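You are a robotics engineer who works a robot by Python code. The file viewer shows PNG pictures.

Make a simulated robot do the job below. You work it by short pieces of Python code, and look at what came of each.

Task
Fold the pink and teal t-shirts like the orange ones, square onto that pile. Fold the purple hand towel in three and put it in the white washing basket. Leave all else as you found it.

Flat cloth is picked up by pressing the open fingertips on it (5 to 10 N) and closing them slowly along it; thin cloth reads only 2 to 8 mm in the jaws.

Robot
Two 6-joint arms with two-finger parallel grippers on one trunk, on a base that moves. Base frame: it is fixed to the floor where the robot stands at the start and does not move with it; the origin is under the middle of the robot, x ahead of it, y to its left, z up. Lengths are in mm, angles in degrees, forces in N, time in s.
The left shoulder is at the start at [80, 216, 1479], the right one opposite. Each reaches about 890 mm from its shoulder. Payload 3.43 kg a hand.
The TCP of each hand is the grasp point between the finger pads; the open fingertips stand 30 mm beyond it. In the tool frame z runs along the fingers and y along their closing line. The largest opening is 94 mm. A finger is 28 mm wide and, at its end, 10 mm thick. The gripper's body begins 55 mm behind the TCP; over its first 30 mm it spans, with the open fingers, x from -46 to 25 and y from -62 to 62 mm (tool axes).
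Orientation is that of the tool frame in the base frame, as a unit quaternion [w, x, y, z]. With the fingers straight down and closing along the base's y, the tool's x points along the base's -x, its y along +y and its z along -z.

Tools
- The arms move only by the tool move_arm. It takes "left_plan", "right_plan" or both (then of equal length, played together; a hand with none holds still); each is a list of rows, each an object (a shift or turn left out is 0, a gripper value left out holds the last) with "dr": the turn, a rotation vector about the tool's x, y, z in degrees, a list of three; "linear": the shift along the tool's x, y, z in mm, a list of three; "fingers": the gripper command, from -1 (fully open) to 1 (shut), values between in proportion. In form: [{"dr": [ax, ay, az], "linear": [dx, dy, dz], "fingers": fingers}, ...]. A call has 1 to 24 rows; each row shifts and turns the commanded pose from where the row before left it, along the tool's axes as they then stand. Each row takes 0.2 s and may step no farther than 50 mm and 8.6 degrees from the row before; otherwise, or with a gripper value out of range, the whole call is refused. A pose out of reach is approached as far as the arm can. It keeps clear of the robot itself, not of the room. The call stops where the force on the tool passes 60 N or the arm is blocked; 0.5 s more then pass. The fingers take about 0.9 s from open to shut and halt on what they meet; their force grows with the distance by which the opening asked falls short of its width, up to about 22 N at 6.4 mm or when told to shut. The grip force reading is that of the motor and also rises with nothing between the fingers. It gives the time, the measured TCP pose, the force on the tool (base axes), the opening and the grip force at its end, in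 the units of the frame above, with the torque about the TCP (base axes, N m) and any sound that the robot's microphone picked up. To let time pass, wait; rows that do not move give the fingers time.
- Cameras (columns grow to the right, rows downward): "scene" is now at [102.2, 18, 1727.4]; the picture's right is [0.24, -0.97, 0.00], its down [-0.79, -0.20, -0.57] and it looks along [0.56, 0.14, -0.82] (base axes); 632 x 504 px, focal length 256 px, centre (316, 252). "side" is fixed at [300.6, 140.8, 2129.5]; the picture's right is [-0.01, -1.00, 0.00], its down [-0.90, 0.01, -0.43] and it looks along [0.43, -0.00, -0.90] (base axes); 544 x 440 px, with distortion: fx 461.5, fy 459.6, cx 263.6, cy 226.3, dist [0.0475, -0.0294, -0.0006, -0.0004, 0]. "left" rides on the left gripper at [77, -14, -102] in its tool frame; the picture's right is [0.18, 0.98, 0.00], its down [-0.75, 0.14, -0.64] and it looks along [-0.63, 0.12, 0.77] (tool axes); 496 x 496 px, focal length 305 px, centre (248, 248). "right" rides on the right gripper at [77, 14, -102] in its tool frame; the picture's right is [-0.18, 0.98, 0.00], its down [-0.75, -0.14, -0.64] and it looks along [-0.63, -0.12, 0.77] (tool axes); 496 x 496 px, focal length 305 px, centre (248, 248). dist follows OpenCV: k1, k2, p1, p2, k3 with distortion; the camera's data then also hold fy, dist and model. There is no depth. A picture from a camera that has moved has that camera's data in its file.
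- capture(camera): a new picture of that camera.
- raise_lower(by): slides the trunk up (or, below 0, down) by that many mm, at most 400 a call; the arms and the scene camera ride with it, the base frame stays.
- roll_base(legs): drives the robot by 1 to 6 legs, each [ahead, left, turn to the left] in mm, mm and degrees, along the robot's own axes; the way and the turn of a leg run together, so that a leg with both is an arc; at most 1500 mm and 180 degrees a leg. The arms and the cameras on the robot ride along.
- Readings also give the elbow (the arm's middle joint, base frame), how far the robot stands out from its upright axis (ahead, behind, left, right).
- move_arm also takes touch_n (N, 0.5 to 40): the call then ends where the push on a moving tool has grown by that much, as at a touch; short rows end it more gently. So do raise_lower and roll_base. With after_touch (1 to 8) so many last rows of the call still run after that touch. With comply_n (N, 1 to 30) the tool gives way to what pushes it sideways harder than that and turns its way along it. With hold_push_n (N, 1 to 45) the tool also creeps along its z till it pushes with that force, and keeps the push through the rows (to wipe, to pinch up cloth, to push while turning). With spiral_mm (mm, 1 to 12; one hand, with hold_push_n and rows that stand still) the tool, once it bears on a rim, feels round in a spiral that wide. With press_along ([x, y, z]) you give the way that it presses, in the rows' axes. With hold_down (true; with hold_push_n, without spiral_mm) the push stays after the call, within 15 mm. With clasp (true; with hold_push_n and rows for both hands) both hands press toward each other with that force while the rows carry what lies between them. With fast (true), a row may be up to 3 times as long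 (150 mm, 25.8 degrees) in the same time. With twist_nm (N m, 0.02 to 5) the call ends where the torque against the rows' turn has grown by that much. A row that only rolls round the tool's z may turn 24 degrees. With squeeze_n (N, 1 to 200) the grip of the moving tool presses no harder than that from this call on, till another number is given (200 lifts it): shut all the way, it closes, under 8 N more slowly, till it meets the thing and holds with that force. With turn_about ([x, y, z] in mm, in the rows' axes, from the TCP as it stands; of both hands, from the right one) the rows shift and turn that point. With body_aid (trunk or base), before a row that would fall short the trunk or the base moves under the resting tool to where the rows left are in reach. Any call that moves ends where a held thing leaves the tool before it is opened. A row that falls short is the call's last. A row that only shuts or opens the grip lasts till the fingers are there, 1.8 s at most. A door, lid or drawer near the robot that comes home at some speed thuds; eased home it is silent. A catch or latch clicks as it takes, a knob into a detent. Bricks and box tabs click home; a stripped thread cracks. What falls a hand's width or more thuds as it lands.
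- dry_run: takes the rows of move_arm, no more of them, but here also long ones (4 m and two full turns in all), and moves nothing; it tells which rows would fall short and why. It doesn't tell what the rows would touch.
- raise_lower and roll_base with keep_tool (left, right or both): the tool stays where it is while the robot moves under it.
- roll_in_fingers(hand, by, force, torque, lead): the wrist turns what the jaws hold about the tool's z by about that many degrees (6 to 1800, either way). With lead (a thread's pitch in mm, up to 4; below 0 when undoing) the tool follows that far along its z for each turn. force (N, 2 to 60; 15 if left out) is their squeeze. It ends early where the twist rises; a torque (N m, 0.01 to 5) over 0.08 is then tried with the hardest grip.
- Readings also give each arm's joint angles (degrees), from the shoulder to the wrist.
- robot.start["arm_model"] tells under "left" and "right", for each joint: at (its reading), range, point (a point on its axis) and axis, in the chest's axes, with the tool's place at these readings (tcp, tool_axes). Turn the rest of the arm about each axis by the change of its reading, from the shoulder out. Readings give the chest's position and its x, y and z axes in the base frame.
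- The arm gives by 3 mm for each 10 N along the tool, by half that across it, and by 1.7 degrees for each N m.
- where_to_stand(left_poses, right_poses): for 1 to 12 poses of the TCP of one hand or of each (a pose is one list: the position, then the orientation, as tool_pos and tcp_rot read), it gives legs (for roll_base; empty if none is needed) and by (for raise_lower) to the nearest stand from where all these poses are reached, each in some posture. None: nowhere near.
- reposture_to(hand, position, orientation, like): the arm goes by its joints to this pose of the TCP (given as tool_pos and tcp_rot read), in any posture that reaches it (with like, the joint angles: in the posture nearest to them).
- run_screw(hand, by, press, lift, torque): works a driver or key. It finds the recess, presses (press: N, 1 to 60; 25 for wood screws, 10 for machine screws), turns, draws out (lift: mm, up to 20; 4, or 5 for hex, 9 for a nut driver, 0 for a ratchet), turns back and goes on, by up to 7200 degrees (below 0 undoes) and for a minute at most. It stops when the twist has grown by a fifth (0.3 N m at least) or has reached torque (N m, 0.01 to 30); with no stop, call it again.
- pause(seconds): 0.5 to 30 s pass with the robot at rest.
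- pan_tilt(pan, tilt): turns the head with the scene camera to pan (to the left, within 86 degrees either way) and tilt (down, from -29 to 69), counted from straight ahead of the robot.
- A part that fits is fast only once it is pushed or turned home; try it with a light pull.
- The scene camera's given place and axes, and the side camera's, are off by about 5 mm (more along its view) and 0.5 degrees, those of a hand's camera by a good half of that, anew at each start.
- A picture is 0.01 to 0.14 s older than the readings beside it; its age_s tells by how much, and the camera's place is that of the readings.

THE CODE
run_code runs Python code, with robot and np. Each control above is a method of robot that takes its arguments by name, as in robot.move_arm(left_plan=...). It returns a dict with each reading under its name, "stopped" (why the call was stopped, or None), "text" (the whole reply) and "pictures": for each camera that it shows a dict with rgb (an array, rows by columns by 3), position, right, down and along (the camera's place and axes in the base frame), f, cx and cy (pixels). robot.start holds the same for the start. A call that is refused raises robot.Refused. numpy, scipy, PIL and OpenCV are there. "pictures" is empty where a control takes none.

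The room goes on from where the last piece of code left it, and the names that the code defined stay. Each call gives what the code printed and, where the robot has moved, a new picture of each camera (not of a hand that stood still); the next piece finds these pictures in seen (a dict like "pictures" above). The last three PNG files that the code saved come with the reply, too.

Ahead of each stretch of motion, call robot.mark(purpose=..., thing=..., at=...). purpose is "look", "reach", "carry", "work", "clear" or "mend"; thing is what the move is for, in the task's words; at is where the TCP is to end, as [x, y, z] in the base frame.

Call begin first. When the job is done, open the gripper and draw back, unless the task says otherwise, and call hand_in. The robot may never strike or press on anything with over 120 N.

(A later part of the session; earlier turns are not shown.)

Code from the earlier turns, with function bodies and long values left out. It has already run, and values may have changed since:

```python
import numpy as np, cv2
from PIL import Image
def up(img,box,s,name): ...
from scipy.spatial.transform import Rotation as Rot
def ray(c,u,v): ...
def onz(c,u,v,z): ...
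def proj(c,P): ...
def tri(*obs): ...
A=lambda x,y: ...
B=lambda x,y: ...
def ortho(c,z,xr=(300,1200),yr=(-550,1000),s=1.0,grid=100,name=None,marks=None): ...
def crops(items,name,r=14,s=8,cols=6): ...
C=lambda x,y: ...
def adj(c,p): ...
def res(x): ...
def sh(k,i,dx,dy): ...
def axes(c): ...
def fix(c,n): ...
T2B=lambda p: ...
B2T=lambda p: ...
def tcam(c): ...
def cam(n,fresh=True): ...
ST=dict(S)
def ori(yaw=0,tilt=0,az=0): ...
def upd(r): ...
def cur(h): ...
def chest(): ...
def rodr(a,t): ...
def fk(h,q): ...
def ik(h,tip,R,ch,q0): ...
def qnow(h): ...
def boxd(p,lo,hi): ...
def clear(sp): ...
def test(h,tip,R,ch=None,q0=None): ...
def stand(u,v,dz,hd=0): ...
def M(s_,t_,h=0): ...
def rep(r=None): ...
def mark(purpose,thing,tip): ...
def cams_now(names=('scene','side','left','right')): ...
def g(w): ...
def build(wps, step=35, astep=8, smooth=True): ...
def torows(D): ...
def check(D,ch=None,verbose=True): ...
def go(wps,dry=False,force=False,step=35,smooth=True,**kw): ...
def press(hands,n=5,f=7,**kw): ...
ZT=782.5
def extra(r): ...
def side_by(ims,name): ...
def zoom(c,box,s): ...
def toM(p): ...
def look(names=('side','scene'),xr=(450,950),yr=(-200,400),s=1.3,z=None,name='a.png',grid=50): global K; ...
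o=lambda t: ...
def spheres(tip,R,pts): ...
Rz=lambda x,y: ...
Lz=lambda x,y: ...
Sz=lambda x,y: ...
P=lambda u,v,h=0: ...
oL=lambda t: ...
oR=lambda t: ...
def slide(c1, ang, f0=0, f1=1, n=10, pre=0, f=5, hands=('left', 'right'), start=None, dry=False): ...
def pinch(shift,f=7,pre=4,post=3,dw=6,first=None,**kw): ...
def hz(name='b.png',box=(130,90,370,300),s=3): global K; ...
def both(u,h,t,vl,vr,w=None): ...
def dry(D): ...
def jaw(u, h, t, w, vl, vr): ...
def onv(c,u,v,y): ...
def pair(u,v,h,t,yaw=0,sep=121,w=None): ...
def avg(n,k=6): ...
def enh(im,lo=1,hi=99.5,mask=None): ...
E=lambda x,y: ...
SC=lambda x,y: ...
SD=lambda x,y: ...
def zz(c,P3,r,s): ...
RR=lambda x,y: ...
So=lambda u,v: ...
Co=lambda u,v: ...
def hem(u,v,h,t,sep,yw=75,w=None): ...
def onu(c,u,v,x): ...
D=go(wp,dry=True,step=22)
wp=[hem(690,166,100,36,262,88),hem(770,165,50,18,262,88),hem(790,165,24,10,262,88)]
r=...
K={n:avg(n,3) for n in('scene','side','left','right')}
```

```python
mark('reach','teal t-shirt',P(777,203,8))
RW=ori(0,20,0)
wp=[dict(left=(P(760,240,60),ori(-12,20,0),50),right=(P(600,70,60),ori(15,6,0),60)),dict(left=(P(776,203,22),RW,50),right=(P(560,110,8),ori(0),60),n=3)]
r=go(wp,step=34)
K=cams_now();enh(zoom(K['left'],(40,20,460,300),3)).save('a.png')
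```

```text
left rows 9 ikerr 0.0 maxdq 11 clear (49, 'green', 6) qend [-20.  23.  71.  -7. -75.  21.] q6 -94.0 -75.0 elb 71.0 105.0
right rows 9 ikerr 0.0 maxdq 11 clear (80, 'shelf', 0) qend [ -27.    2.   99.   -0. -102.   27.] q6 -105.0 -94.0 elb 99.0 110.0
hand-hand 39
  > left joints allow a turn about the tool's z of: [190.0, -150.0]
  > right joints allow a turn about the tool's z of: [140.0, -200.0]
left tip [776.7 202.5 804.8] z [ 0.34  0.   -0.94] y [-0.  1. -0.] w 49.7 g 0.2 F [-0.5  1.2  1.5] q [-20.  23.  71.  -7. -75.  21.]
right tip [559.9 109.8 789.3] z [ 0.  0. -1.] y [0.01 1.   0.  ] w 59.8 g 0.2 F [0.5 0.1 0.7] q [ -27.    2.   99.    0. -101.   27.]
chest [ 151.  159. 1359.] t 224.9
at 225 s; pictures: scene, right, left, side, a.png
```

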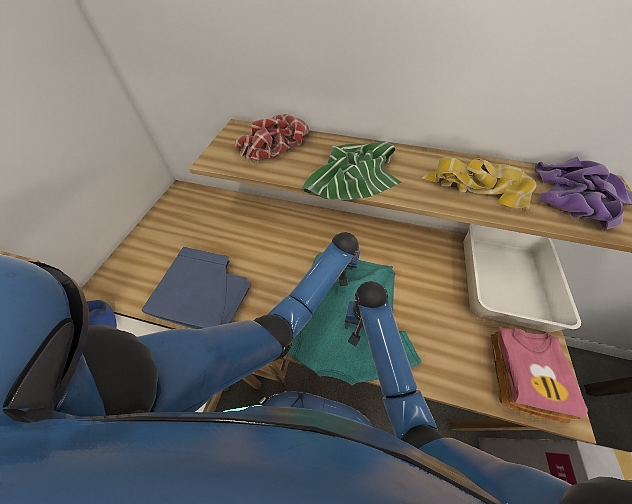

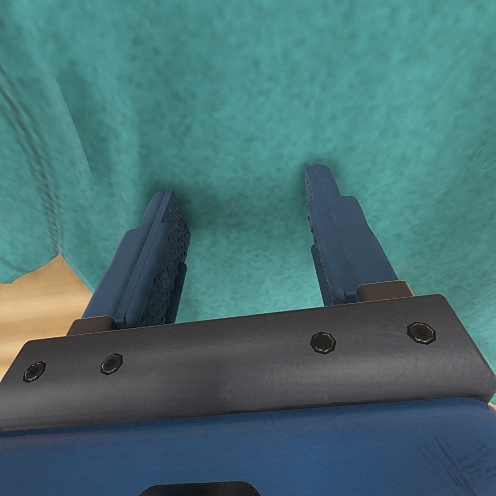

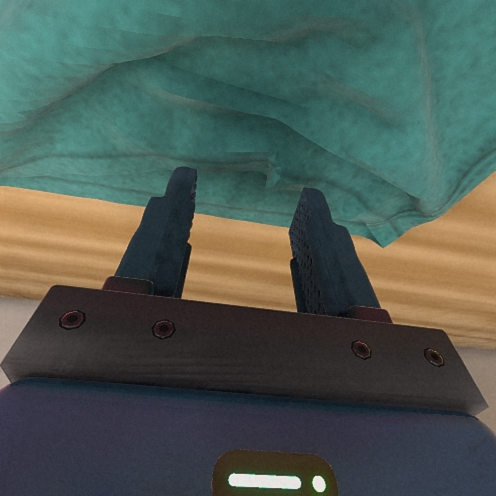

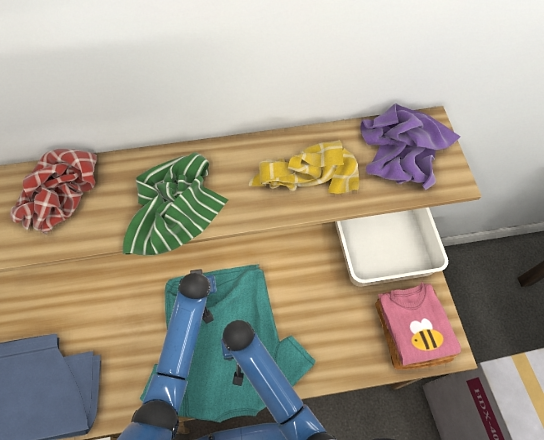

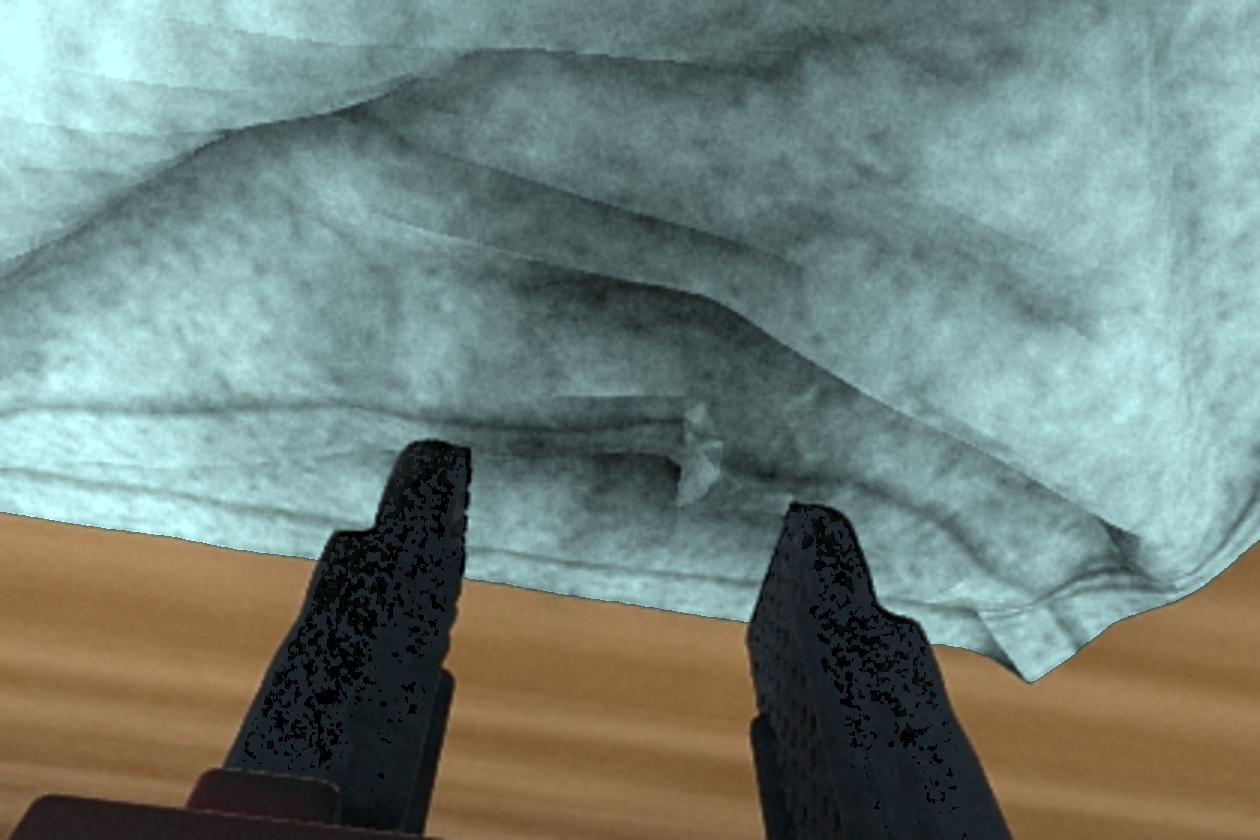

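```python
import time, inspect
rep()
```

```text
left tip [776.7 202.5 804.8] z [ 0.34  0.   -0.94] y [-0.  1. -0.] w 49.7 g 0.2 F [-0.5  1.2  1.5] q [-20.  23.  71.  -7. -75.  21.]
right tip [559.9 109.8 789.3] z [ 0.  0. -1.] y [0.01 1.   0.  ] w 59.8 g 0.2 F [0.5 0.1 0.7] q [ -27.    2.   99.    0. -101.   27.]
chest [ 151.  159. 1359.] t 224.9
at 225 s; pictures: none, as the robot has not moved
```

```python
r=look(xr=(350,950),yr=(-200,450),s=1.3)
print(type(r))
```

```text
<class 'NoneType'>
at 225 s; pictures: a.png
```

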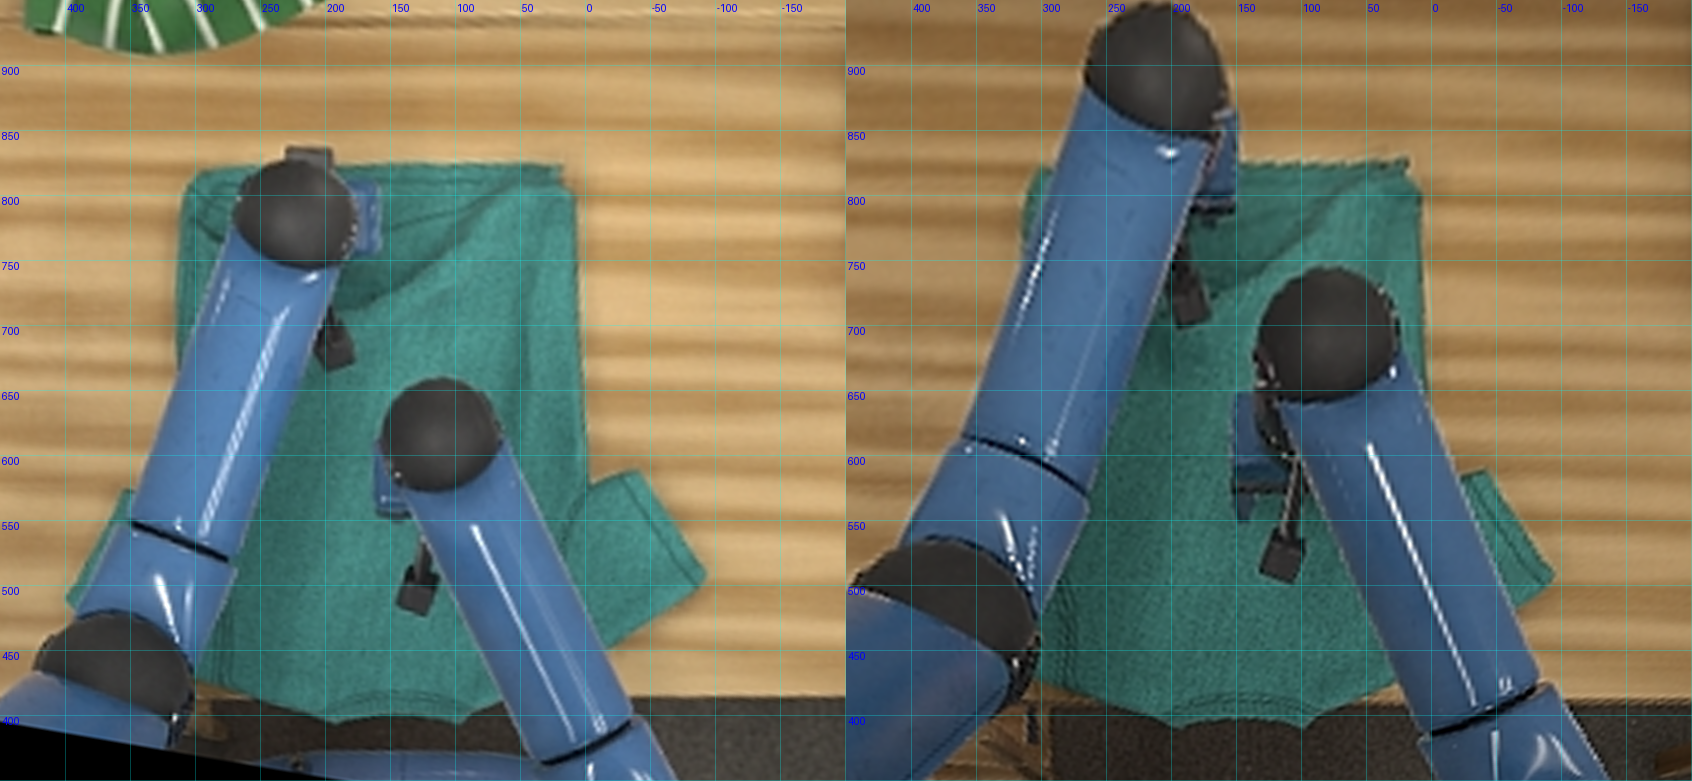

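```python
L=avg('left');Rr=avg('right')
side_by([Image.fromarray(L['rgb']).resize((850,850),Image.BICUBIC),Image.fromarray(Rr['rgb']).resize((850,850),Image.BICUBIC)],'a.png')
side_by([enh(ortho(L,ZT+3,xr=(680,860),yr=(-20,340),s=3,grid=0)),],'b.png')
ortho(L,ZT+3,xr=(680,860),yr=(-20,340),s=3,grid=20,name='c.png')
```

```text
at 225 s; pictures: a.png, b.png, c.png
```

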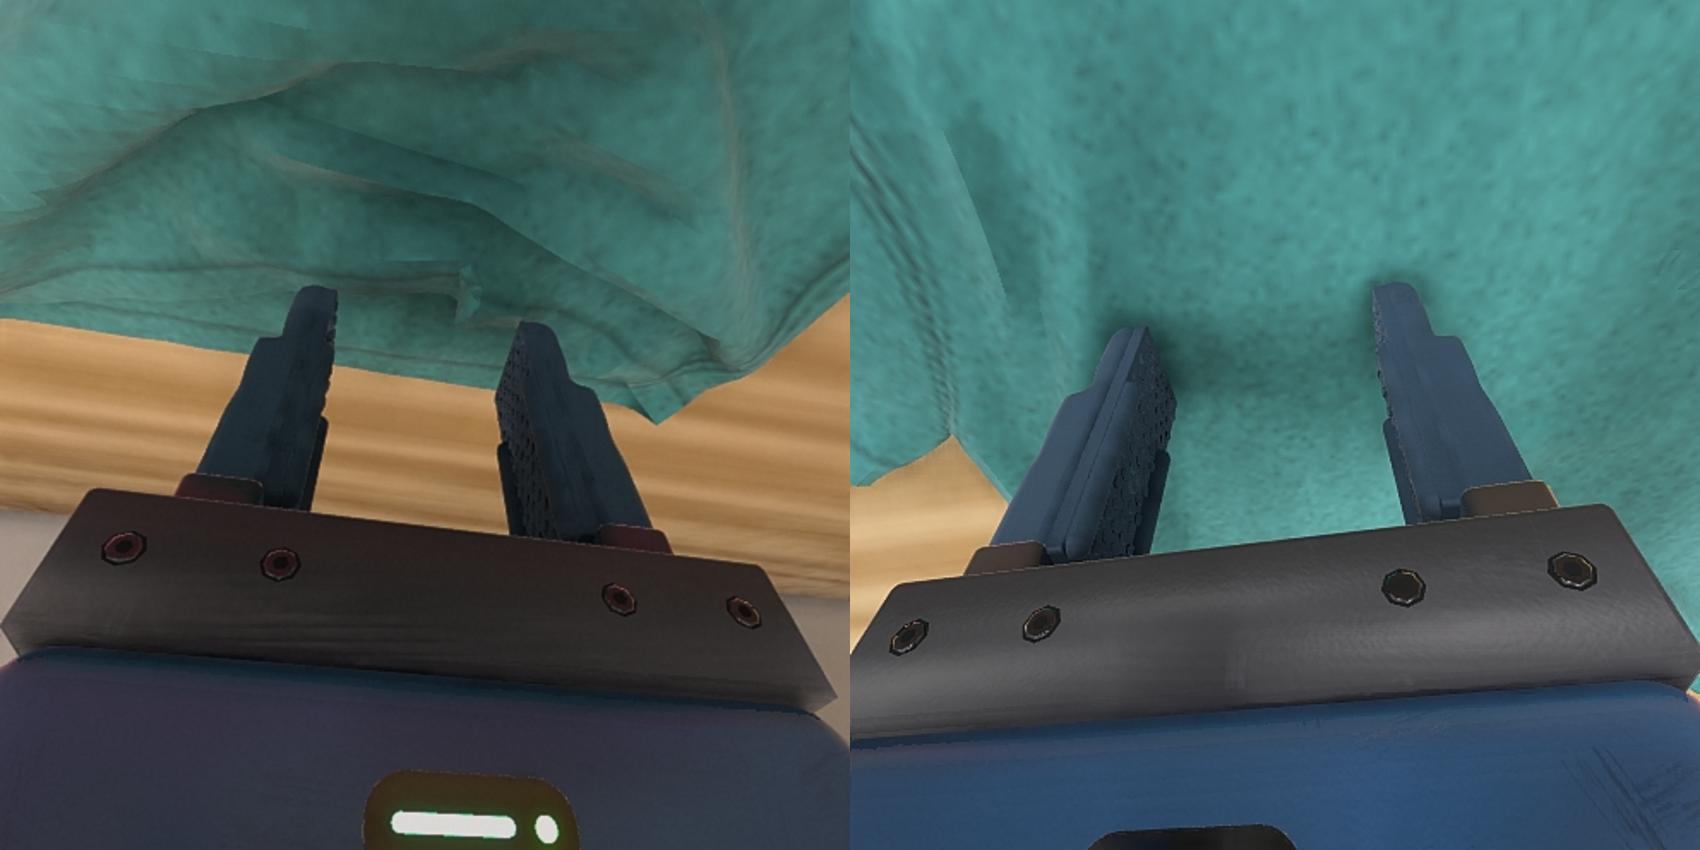

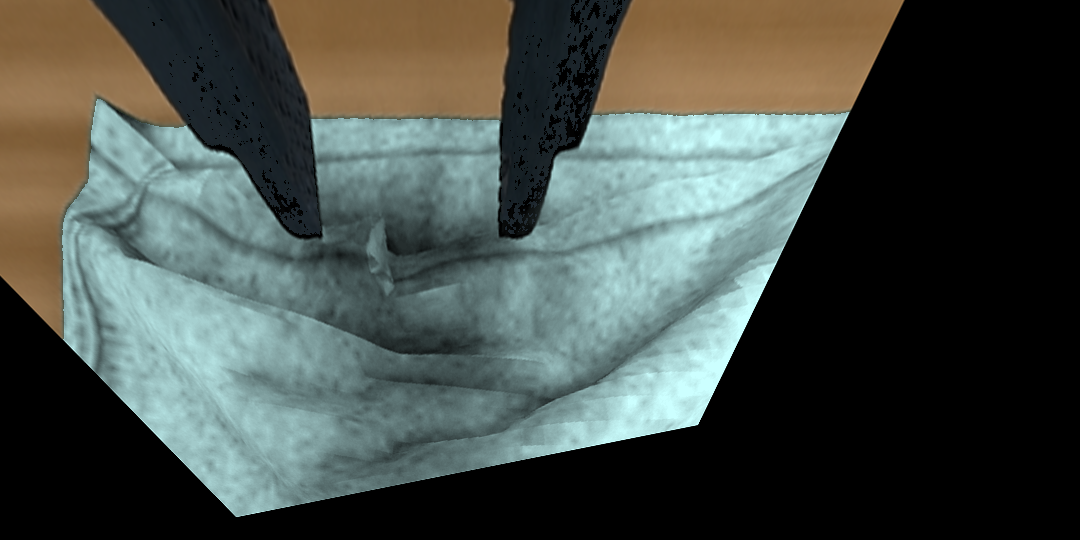

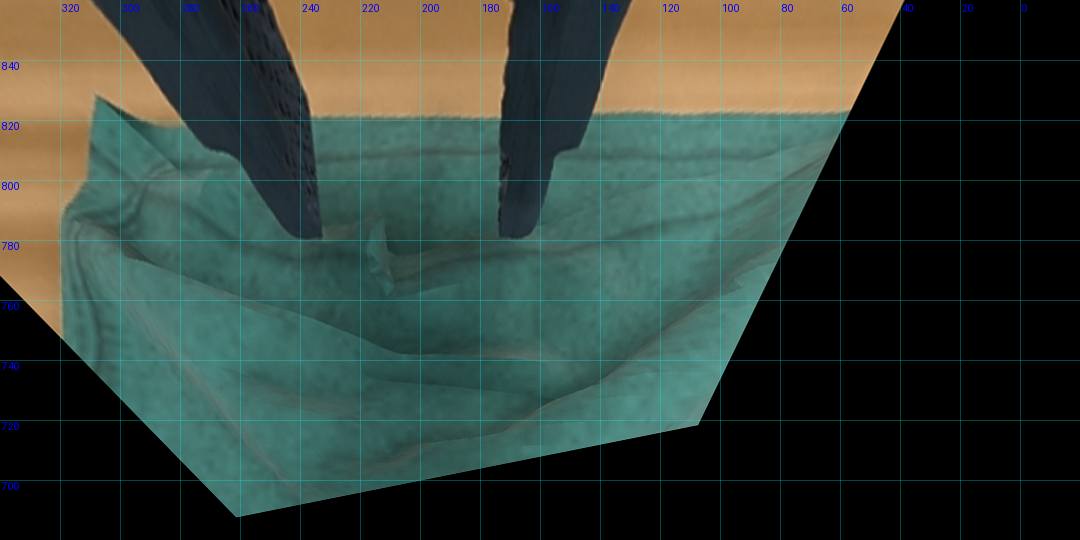

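```python
mark('work','teal t-shirt',P(820,202,6))
F0={h:np.array(ST[h+'_force']) if h+'_force' in ST else None for h in ('left','right')}
print([k for k in ST])
r=go([dict(left=(P(772,202,9.5),RW,50),right=(P(560,110,1.5),ori(0),60),n=2)],smooth=False)
```

```text
['stopped', 'text', 'time_s', 'left_tool_pos', 'left_tcp_rot', 'left_wrist_force', 'left_torque', 'left_grip_width', 'left_grasp_force', 'left_joint angles', 'left_elbow', 'right_tool_pos', 'right_tcp_rot', 'right_wrist_force', 'right_torque', 'right_grip_width', 'right_grasp_force', 'right_joint angles', 'right_elbow', 'trunk travel left (down, up)', 'robot x, y, heading', 'stands out', 'chest position', 'chest axes', 'head pan, tilt', 'pictures', 'arm_model', "left joints allow a turn about the tool's z of", "right joints allow a turn about the tool's z of", 'left_mean force', 'right_mean force']
left rows 2 ikerr 0.0 maxdq 1 clear (65, 'green', 0) qend [-20.  23.  69.  -7. -73.  21.] q6 -75.0 -73.0 elb 69.0 71.0
right rows 2 ikerr 0.0 maxdq 0 clear (76, 'table', 2) qend [ -27.    2.   98.   -0. -100.   27.] q6 -101.0 -100.0 elb 98.0 99.0
hand-hand 35
  > left joints allow a turn about the tool's z of: [190.0, -150.0]
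  > right joints allow a turn about the tool's z of: [140.0, -190.0]
left tip [771.7 202.2 792.1] z [ 0.34 -0.   -0.94] y [-0.  1. -0.] w 49.7 g 0.0 F [-0.1  1.7  0.5] q [-20.  22.  70.  -7. -73.  22.]
right tip [560.2 109.8 784.3] z [ 0.  0. -1.] y [-0.  1.  0.] w 59.8 g 0.0 F [-0.2  0.   0.7] q [ -27.    2.   98.    0. -100.   27.]
chest [ 151.  159. 1359.] t 225.6
at 226 s; pictures: scene, right, left, side
```

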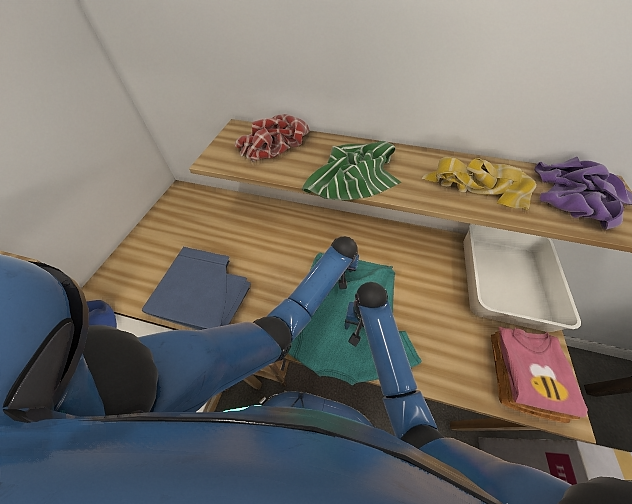

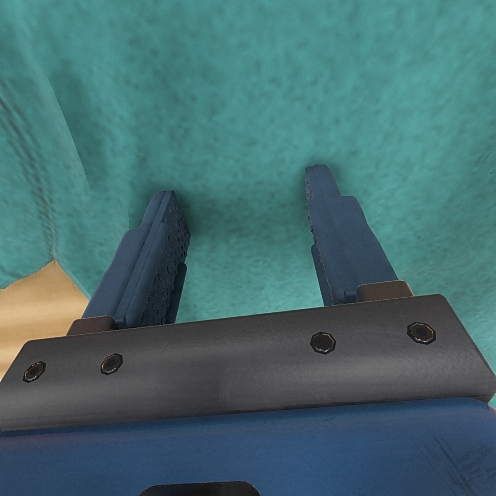

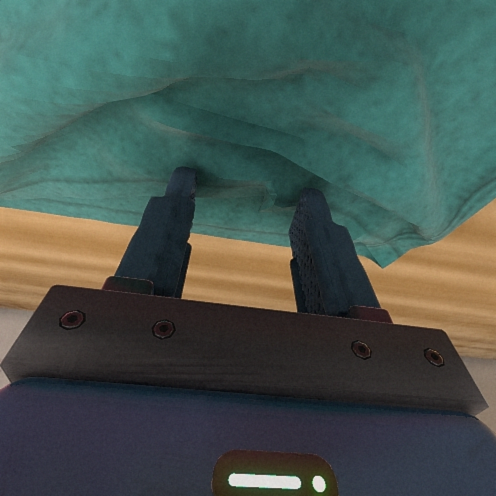

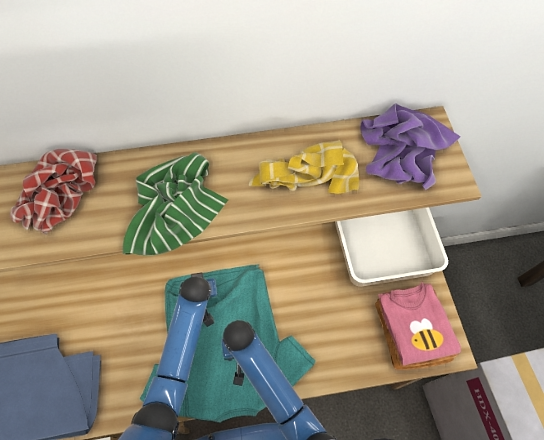

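```python
_,Rl=cur('left');d=Rl.inv().apply([5.6,0,0])
lp=[{'fingers':g(50)}]*3+[{'fingers':g(50),'linear':[float(x) for x in d]} for i in range(8)]
rp=[{'fingers':g(60)}]*len(lp)
r=upd(robot.move_arm(left_plan=lp,right_plan=rp,hold_push_n=4));extra(r);rep(r)
L=avg('left',4)
side_by([Image.fromarray(L['rgb']).resize((850,850),Image.BICUBIC),ortho(L,ZT+3,xr=(660,900),yr=(40,360),s=3,grid=20)],'a.png')
```

```text
left tip [816.7 202.  791.8] z [ 0.35 -0.   -0.94] y [ 0.  1. -0.] w 49.7 g 0.1 F [-2.6  1.1  0. ] q [-19.  31.  56.  -7. -68.  20.]
right tip [560.2 110.3 782.4] z [ 0.  0. -1.] y [-0.  1.  0.] w 59.8 g 0.2 F [-1.3  0.4  5.7] q [ -27.    2.   98.    0. -100.   27.]
chest [ 150.  159. 1359.] t 228.2
at 228 s; pictures: scene, left, side, a.png
```

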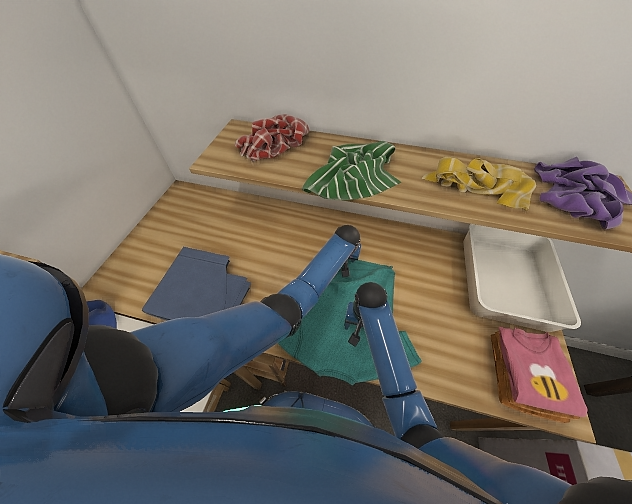

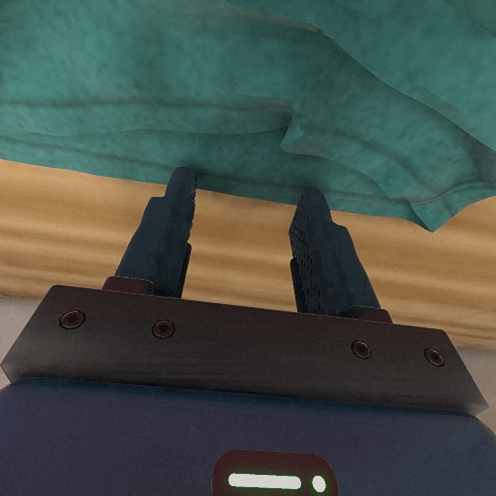

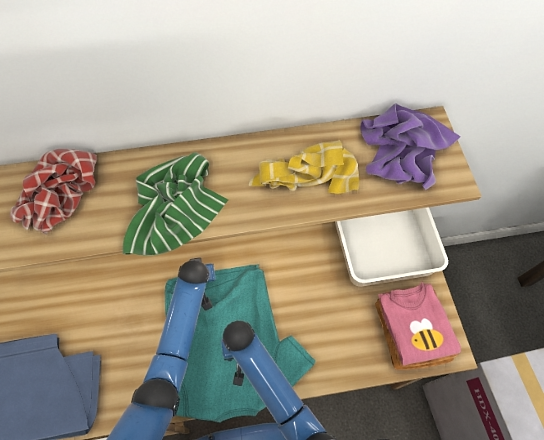

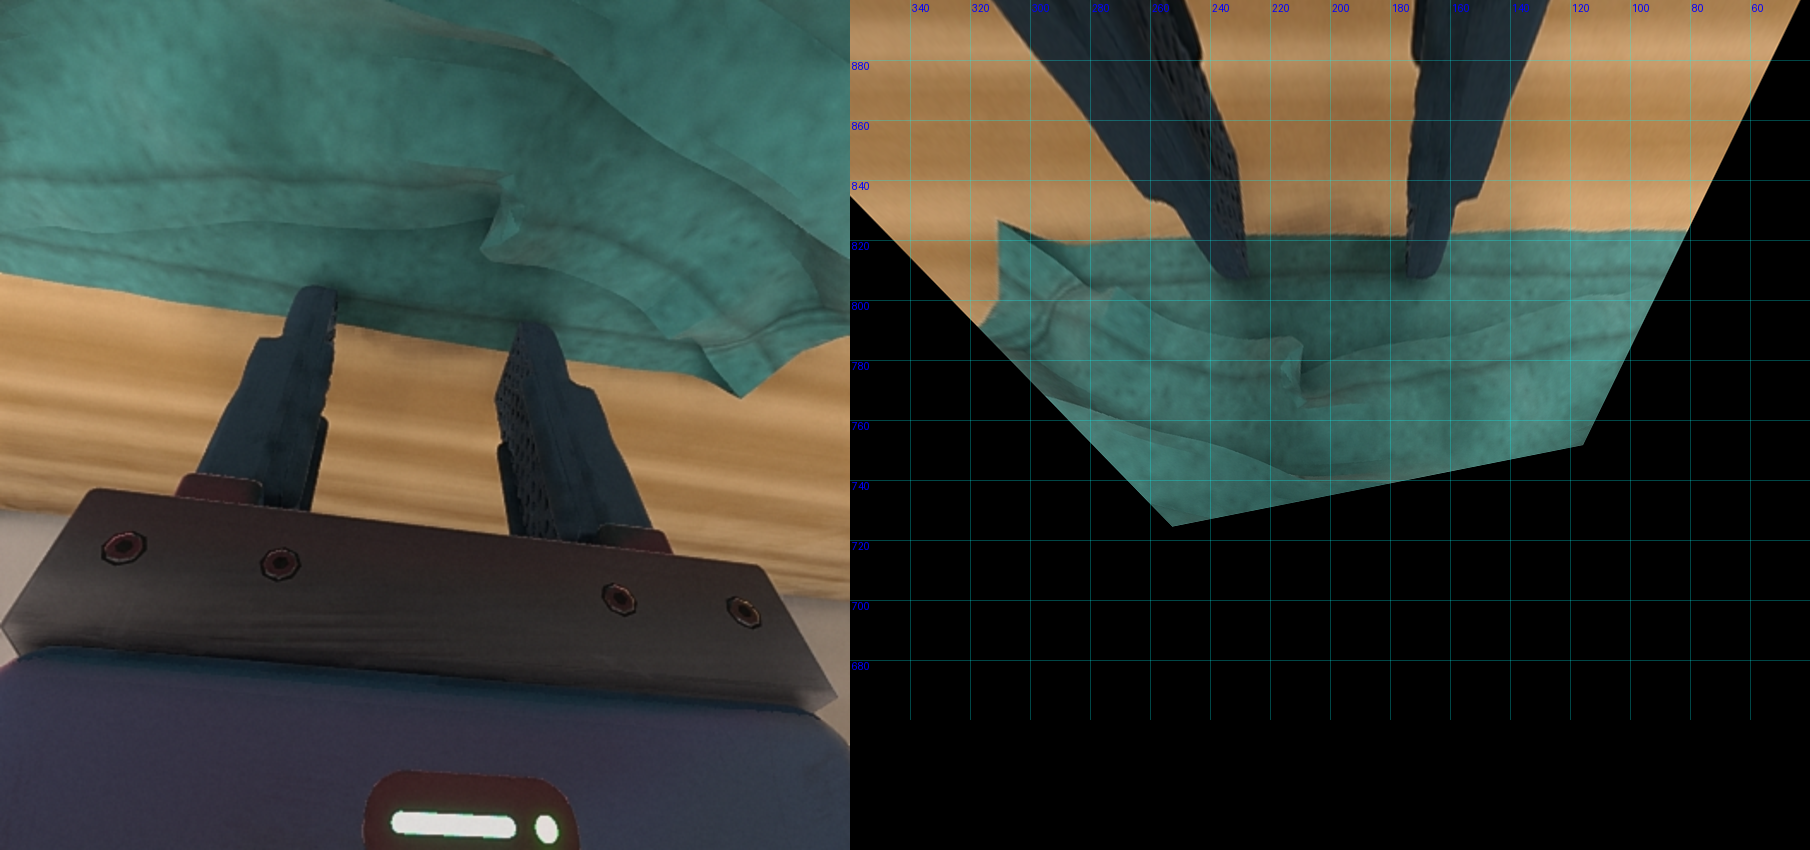

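```python
mark('work','teal t-shirt',P(815,202,4))
r=go([dict(left=(P(800,202,20),RW,50),n=1),dict(left=(P(774,202,16),RW,50),n=2),dict(left=(P(771,202,4.6),RW,50),n=2),dict(left=(P(771,202,4.4),RW,50),n=1),dict(left=(P(815,202,4.4),RW,50),n=7)],smooth=False)
L=avg('left',4)
side_by([Image.fromarray(L['rgb']).resize((850,850),Image.BICUBIC),ortho(L,ZT+3,xr=(660,900),yr=(40,360),s=3,grid=20)],'a.png')
```

```text
left rows 13 ikerr 0.0 maxdq 8 clear (56, 'green', 1) qend [-19.  31.  55.  -7. -67.  21.] q6 -74.0 -67.0 elb 55.0 70.0
hand-hand 34
  > left joints allow a turn about the tool's z of: [190.0, -150.0]
left tip [814.4 201.9 787.5] z [ 0.34 -0.   -0.94] y [ 0.  1. -0.] w 49.7 g 0.0 F [-4.2  1.1  0.9] q [-19.  31.  55.  -7. -67.  20.]
right tip [560.2 110.4 782.4] z [ 0.  0. -1.] y [-0.  1.  0.] w 59.8 g 0.1 F [-0.8  0.   5.6] q [ -27.    2.   98.    0. -100.   27.]
chest [ 150.  159. 1359.] t 231.2
at 231 s; pictures: scene, left, side, a.png
```

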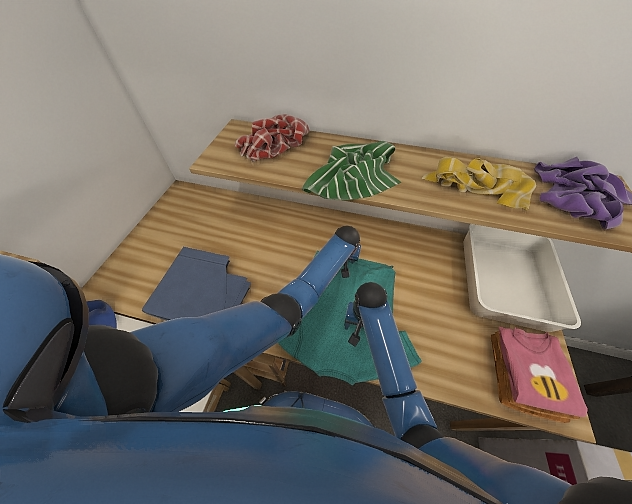

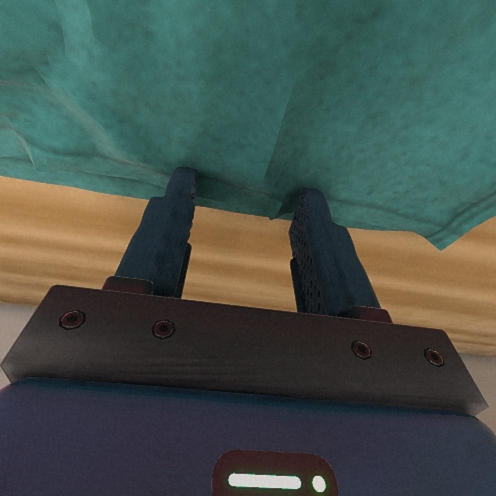

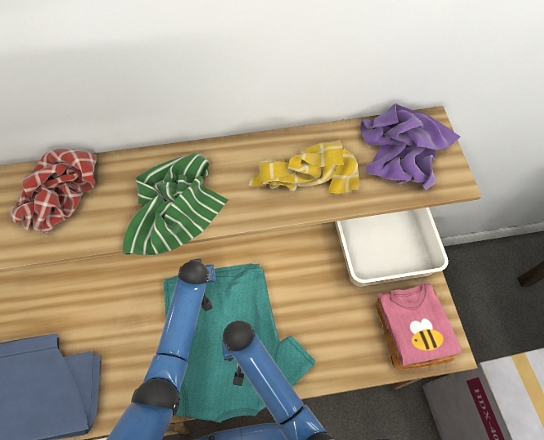

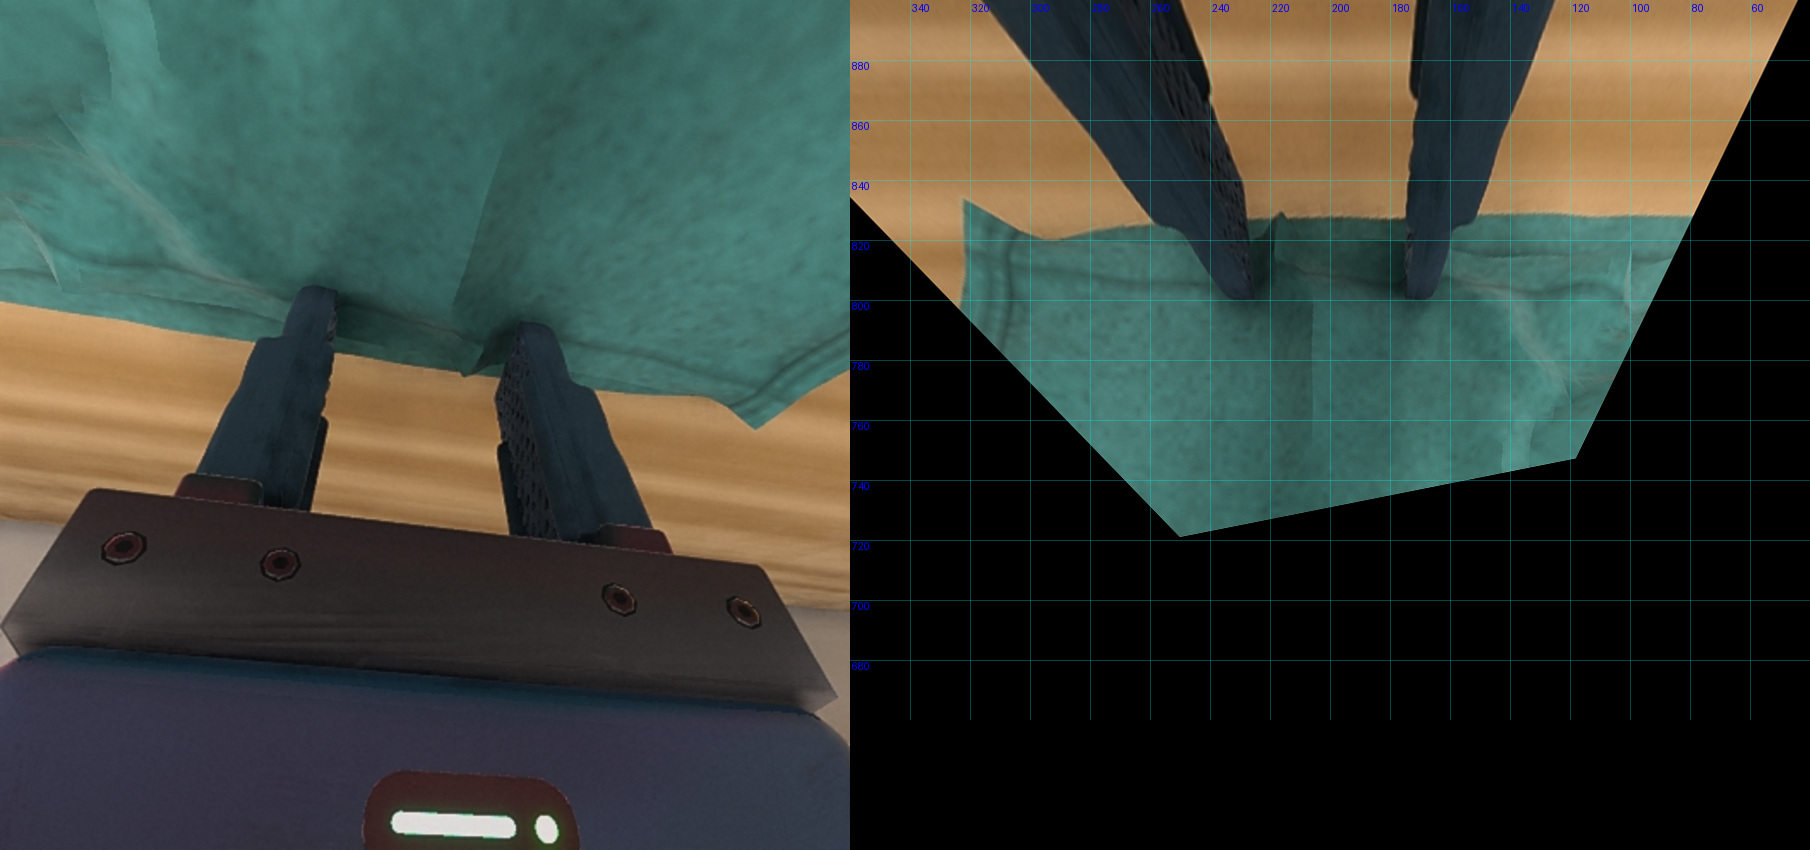

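```python
print(ST['trunk travel left (down, up)'],ST['stands out'],ST['left_elbow'],ST['right_elbow'])
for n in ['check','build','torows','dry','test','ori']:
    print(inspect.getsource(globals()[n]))
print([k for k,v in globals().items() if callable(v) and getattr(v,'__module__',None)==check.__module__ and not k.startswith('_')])
Ks={n:avg(n,4) for n in ('side','scene')}
side_by([ortho(Ks[n],ZT+3,xr=(370,870),yr=(-130,430),s=1.6,grid=50) for n in Ks],'a.png')
```

```text
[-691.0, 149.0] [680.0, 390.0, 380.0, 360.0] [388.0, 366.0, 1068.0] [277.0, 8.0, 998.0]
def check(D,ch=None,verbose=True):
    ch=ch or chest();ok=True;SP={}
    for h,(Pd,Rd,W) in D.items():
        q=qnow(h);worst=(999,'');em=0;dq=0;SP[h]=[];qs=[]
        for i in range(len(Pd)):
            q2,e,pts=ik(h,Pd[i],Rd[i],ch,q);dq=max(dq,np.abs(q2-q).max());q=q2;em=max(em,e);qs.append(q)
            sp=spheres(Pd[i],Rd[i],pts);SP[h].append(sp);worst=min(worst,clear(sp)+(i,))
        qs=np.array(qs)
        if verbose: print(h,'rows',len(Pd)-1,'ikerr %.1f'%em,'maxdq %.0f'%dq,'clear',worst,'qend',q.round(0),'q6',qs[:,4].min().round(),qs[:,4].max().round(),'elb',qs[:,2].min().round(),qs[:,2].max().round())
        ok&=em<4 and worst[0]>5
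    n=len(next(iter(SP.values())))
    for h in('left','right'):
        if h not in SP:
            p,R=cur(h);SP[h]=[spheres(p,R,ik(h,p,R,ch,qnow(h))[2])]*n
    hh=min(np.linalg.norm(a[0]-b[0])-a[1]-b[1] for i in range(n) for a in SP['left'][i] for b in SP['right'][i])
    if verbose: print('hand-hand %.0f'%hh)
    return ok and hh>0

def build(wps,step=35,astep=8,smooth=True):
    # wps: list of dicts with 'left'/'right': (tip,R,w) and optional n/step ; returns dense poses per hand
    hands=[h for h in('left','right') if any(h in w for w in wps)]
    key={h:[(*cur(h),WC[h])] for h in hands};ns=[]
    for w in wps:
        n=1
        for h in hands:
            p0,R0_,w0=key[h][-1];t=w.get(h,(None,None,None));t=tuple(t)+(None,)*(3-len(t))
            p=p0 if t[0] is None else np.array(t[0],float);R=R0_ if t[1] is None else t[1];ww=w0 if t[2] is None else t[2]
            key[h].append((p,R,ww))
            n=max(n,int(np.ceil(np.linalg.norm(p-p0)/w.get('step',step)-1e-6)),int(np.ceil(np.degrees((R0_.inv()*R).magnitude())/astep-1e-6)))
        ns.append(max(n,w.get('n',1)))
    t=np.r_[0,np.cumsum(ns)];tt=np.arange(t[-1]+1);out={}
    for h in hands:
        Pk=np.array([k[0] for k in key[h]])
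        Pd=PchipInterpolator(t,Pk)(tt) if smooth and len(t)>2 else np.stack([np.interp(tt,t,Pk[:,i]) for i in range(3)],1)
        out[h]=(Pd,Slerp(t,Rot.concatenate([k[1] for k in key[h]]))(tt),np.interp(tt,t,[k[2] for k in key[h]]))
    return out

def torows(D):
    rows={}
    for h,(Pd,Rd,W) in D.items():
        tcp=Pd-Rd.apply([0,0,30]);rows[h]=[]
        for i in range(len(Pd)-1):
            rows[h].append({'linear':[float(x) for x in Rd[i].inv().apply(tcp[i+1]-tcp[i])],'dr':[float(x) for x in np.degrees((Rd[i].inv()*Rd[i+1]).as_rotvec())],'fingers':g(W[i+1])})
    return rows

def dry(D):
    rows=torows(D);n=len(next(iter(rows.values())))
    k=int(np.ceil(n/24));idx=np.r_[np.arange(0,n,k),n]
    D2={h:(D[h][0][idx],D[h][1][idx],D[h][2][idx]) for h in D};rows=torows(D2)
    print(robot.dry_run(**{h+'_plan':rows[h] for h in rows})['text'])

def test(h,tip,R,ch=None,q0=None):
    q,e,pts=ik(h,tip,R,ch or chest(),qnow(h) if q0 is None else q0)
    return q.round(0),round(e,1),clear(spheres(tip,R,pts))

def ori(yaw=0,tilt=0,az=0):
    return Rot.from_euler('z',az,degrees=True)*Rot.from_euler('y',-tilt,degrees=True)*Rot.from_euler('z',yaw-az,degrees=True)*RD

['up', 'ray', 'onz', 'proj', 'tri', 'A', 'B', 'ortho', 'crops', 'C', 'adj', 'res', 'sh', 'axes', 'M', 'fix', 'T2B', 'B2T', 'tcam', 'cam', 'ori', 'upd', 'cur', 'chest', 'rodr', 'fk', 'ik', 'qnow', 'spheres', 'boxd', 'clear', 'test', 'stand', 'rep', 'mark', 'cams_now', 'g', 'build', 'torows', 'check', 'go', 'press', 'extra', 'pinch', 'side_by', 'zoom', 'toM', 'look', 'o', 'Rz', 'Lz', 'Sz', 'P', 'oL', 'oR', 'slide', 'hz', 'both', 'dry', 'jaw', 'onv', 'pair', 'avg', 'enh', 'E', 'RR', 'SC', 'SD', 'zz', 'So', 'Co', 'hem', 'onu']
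at 231 s; pictures: a.png
```

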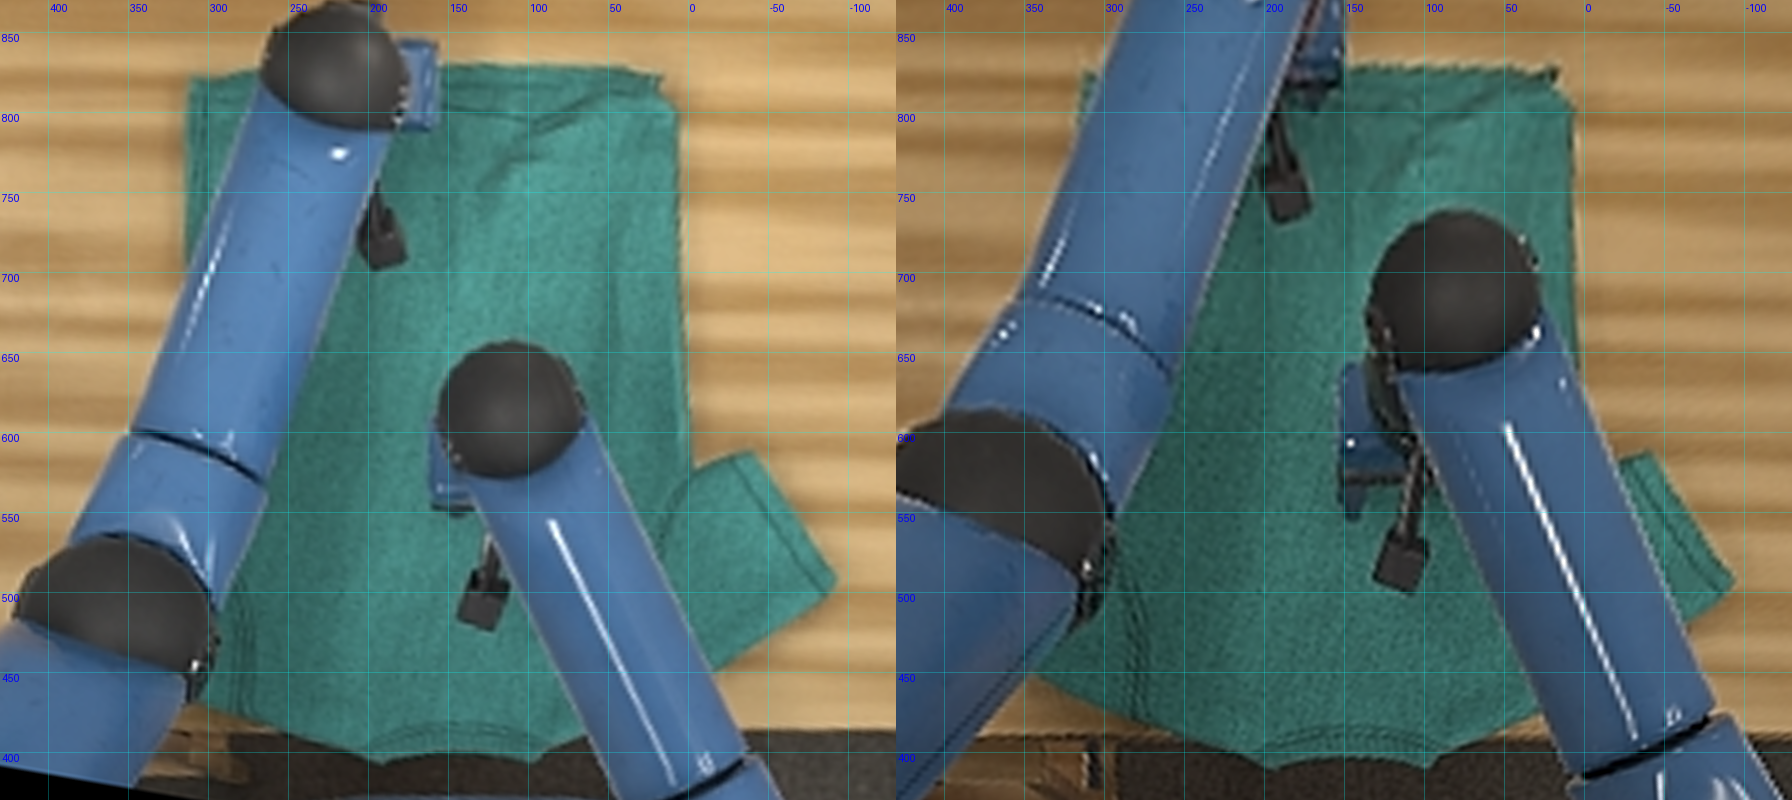

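```python
def lean(t,l,yaw=0):
    # closing along v, forward tilt t, then lean l about u (l>0: fingers point to +v)
    return Rot.from_euler('z',yaw,degrees=True)*Rot.from_euler('x',l,degrees=True)*ori(0,t,0)
print(lean(0,30).apply([0,0,1]),lean(20,30).apply([0,0,1]))
print(chest())
```

```text
[ 0.         0.5       -0.8660254] [ 0.34202014  0.46984631 -0.81379768]
(array([ 150.35221968,  158.90368164, 1359.        ]), Rotation.from_matrix(array([[ 9.99999922e-01,  3.38091042e-04, -2.06370018e-04],
                            [-3.38108476e-04,  9.99999939e-01, -8.44507637e-05],
                            [ 2.06341453e-04,  8.45205325e-05,  9.99999975e-01]])))
at 231 s; pictures: none, as the robot has not moved
```

```python
def ev(Lp,Rp,ch,q0=None):
    o_={};S_={}
    for h,(p,R) in (('left',Lp),('right',Rp)):
        q,e,pts=ik(h,p,R,ch,qnow(h) if q0 is None else q0[h]);S_[h]=spheres(p,R,pts);o_[h]=(q.round(0),round(e,1),clear(S_[h]),pts[2].round())
    hh=min(np.linalg.norm(a[0]-b[0])-a[1]-b[1] for a in S_['left'] for b in S_['right'])
    return o_,round(hh)
c0,cR=chest()
for dz in (0,-50,-100,-150):
  for tf in (10,20,30):
    ch=(c0+[0,0,dz],cR)
    o_,hh=ev((P(500,358,2),lean(0,0)),(P(797+14*np.sin(np.radians(tf)),291,4),lean(tf,0)),ch)
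    print(dz,tf,hh,o_['right'],o_['left'][1:])
```

```text
0 10 115 (array([-33.,  58.,   8.,  -6., -56.,  36.]), np.float64(32.9), (44, 'green'), array([ 484.,  110., 1158.])) (np.float64(0.0), (77, 'table'), array([182., 378., 998.]))
0 20 94 (array([-35.,  56.,   8., -15., -48.,  43.]), np.float64(14.4), (69, 'green'), array([ 473.,  115., 1148.])) (np.float64(0.0), (77, 'table'), array([182., 378., 998.]))
0 30 72 (array([-37.,  48.,  20., -25., -46.,  51.]), np.float64(0.0), (56, 'table'), array([ 463.,  121., 1143.])) (np.float64(0.0), (77, 'table'), array([182., 378., 998.]))
-50 10 110 (array([-33.,  61.,   9.,  -6., -61.,  36.]), np.float64(13.4), (46, 'shelf'), array([ 493.,  116., 1125.])) (np.float64(0.0), (77, 'table'), array([189., 377., 947.]))
-50 20 90 (array([-35.,  48.,  33., -13., -65.,  39.]), np.float64(0.0), (70, 'green'), array([ 470.,  113., 1095.])) (np.float64(0.0), (77, 'table'), array([189., 377., 947.]))
-50 30 71 (array([-37.,  40.,  45., -20., -62.,  43.]), np.float64(0.0), (56, 'table'), array([ 438.,  101., 1055.])) (np.float64(0.0), (77, 'table'), array([189., 377., 947.]))
-100 10 106 (array([-33.,  56.,  29.,  -6., -76.,  34.]), np.float64(0.0), (47, 'shelf'), array([ 498.,  119., 1086.])) (np.float64(22.6), (77, 'table'), array([206., 376., 896.]))
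-100 20 88 (array([-35.,  45.,  47., -12., -76.,  36.]), np.float64(0.0), (70, 'green'), array([ 461.,  107., 1030.])) (np.float64(22.6), (77, 'table'), array([206., 376., 896.]))
-100 30 73 (array([-37.,  38.,  57., -19., -71.,  40.]), np.float64(0.0), (56, 'table'), array([432.,  97., 998.])) (np.float64(22.6), (77, 'table'), array([206., 376., 896.]))
-150 10 104 (array([-33.,  53.,  42.,  -5., -87.,  33.]), np.float64(0.0), (47, 'shelf'), array([ 492.,  115., 1023.])) (np.float64(82.2), (77, 'table'), array([236., 374., 845.]))
-150 20 89 (array([-35.,  45.,  56., -11., -85.,  35.]), np.float64(0.0), (70, 'green'), array([461., 107., 980.])) (np.float64(82.2), (77, 'table'), array([236., 374., 845.]))
-150 30 66 (array([-37.,  39.,  65., -18., -80.,  37.]), np.float64(0.0), (56, 'table'), array([434.,  99., 951.])) (np.float64(82.2), (77, 'table'), array([236., 374., 845.]))
at 231 s; pictures: none, as the robot has not moved
```

```python
W=[dict(left=(P(808,204,35),RW,50),right=(P(560,110,28),ori(0),56),n=2),
   dict(left=(P(680,300,60),lean(12,0),44),right=(P(625,120,50),lean(6,0),48)),
   dict(left=(P(540,352,60),lean(2,0),38),right=(P(745,205,55),lean(17,0),36)),
   dict(left=(P(502,358,55),lean(0,0),38),right=(P(802,291,55),lean(20,0),32))]
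D=go(W,dry=True,step=42);dry(D)
```

```text
left rows 13 ikerr 0.0 maxdq 11 clear (32, 'green', 3) qend [  -3.  -12.  122.    0. -110.    3.] q6 -110.0 -67.0 elb 55.0 122.0
right rows 13 ikerr 0.0 maxdq 17 clear (24, 'green', 13) qend [-35.  48.  33. -13. -65.  39.] q6 -105.0 -65.0 elb 33.0 104.0
hand-hand 27
every row is in reach
at 231 s; pictures: scene, side
```

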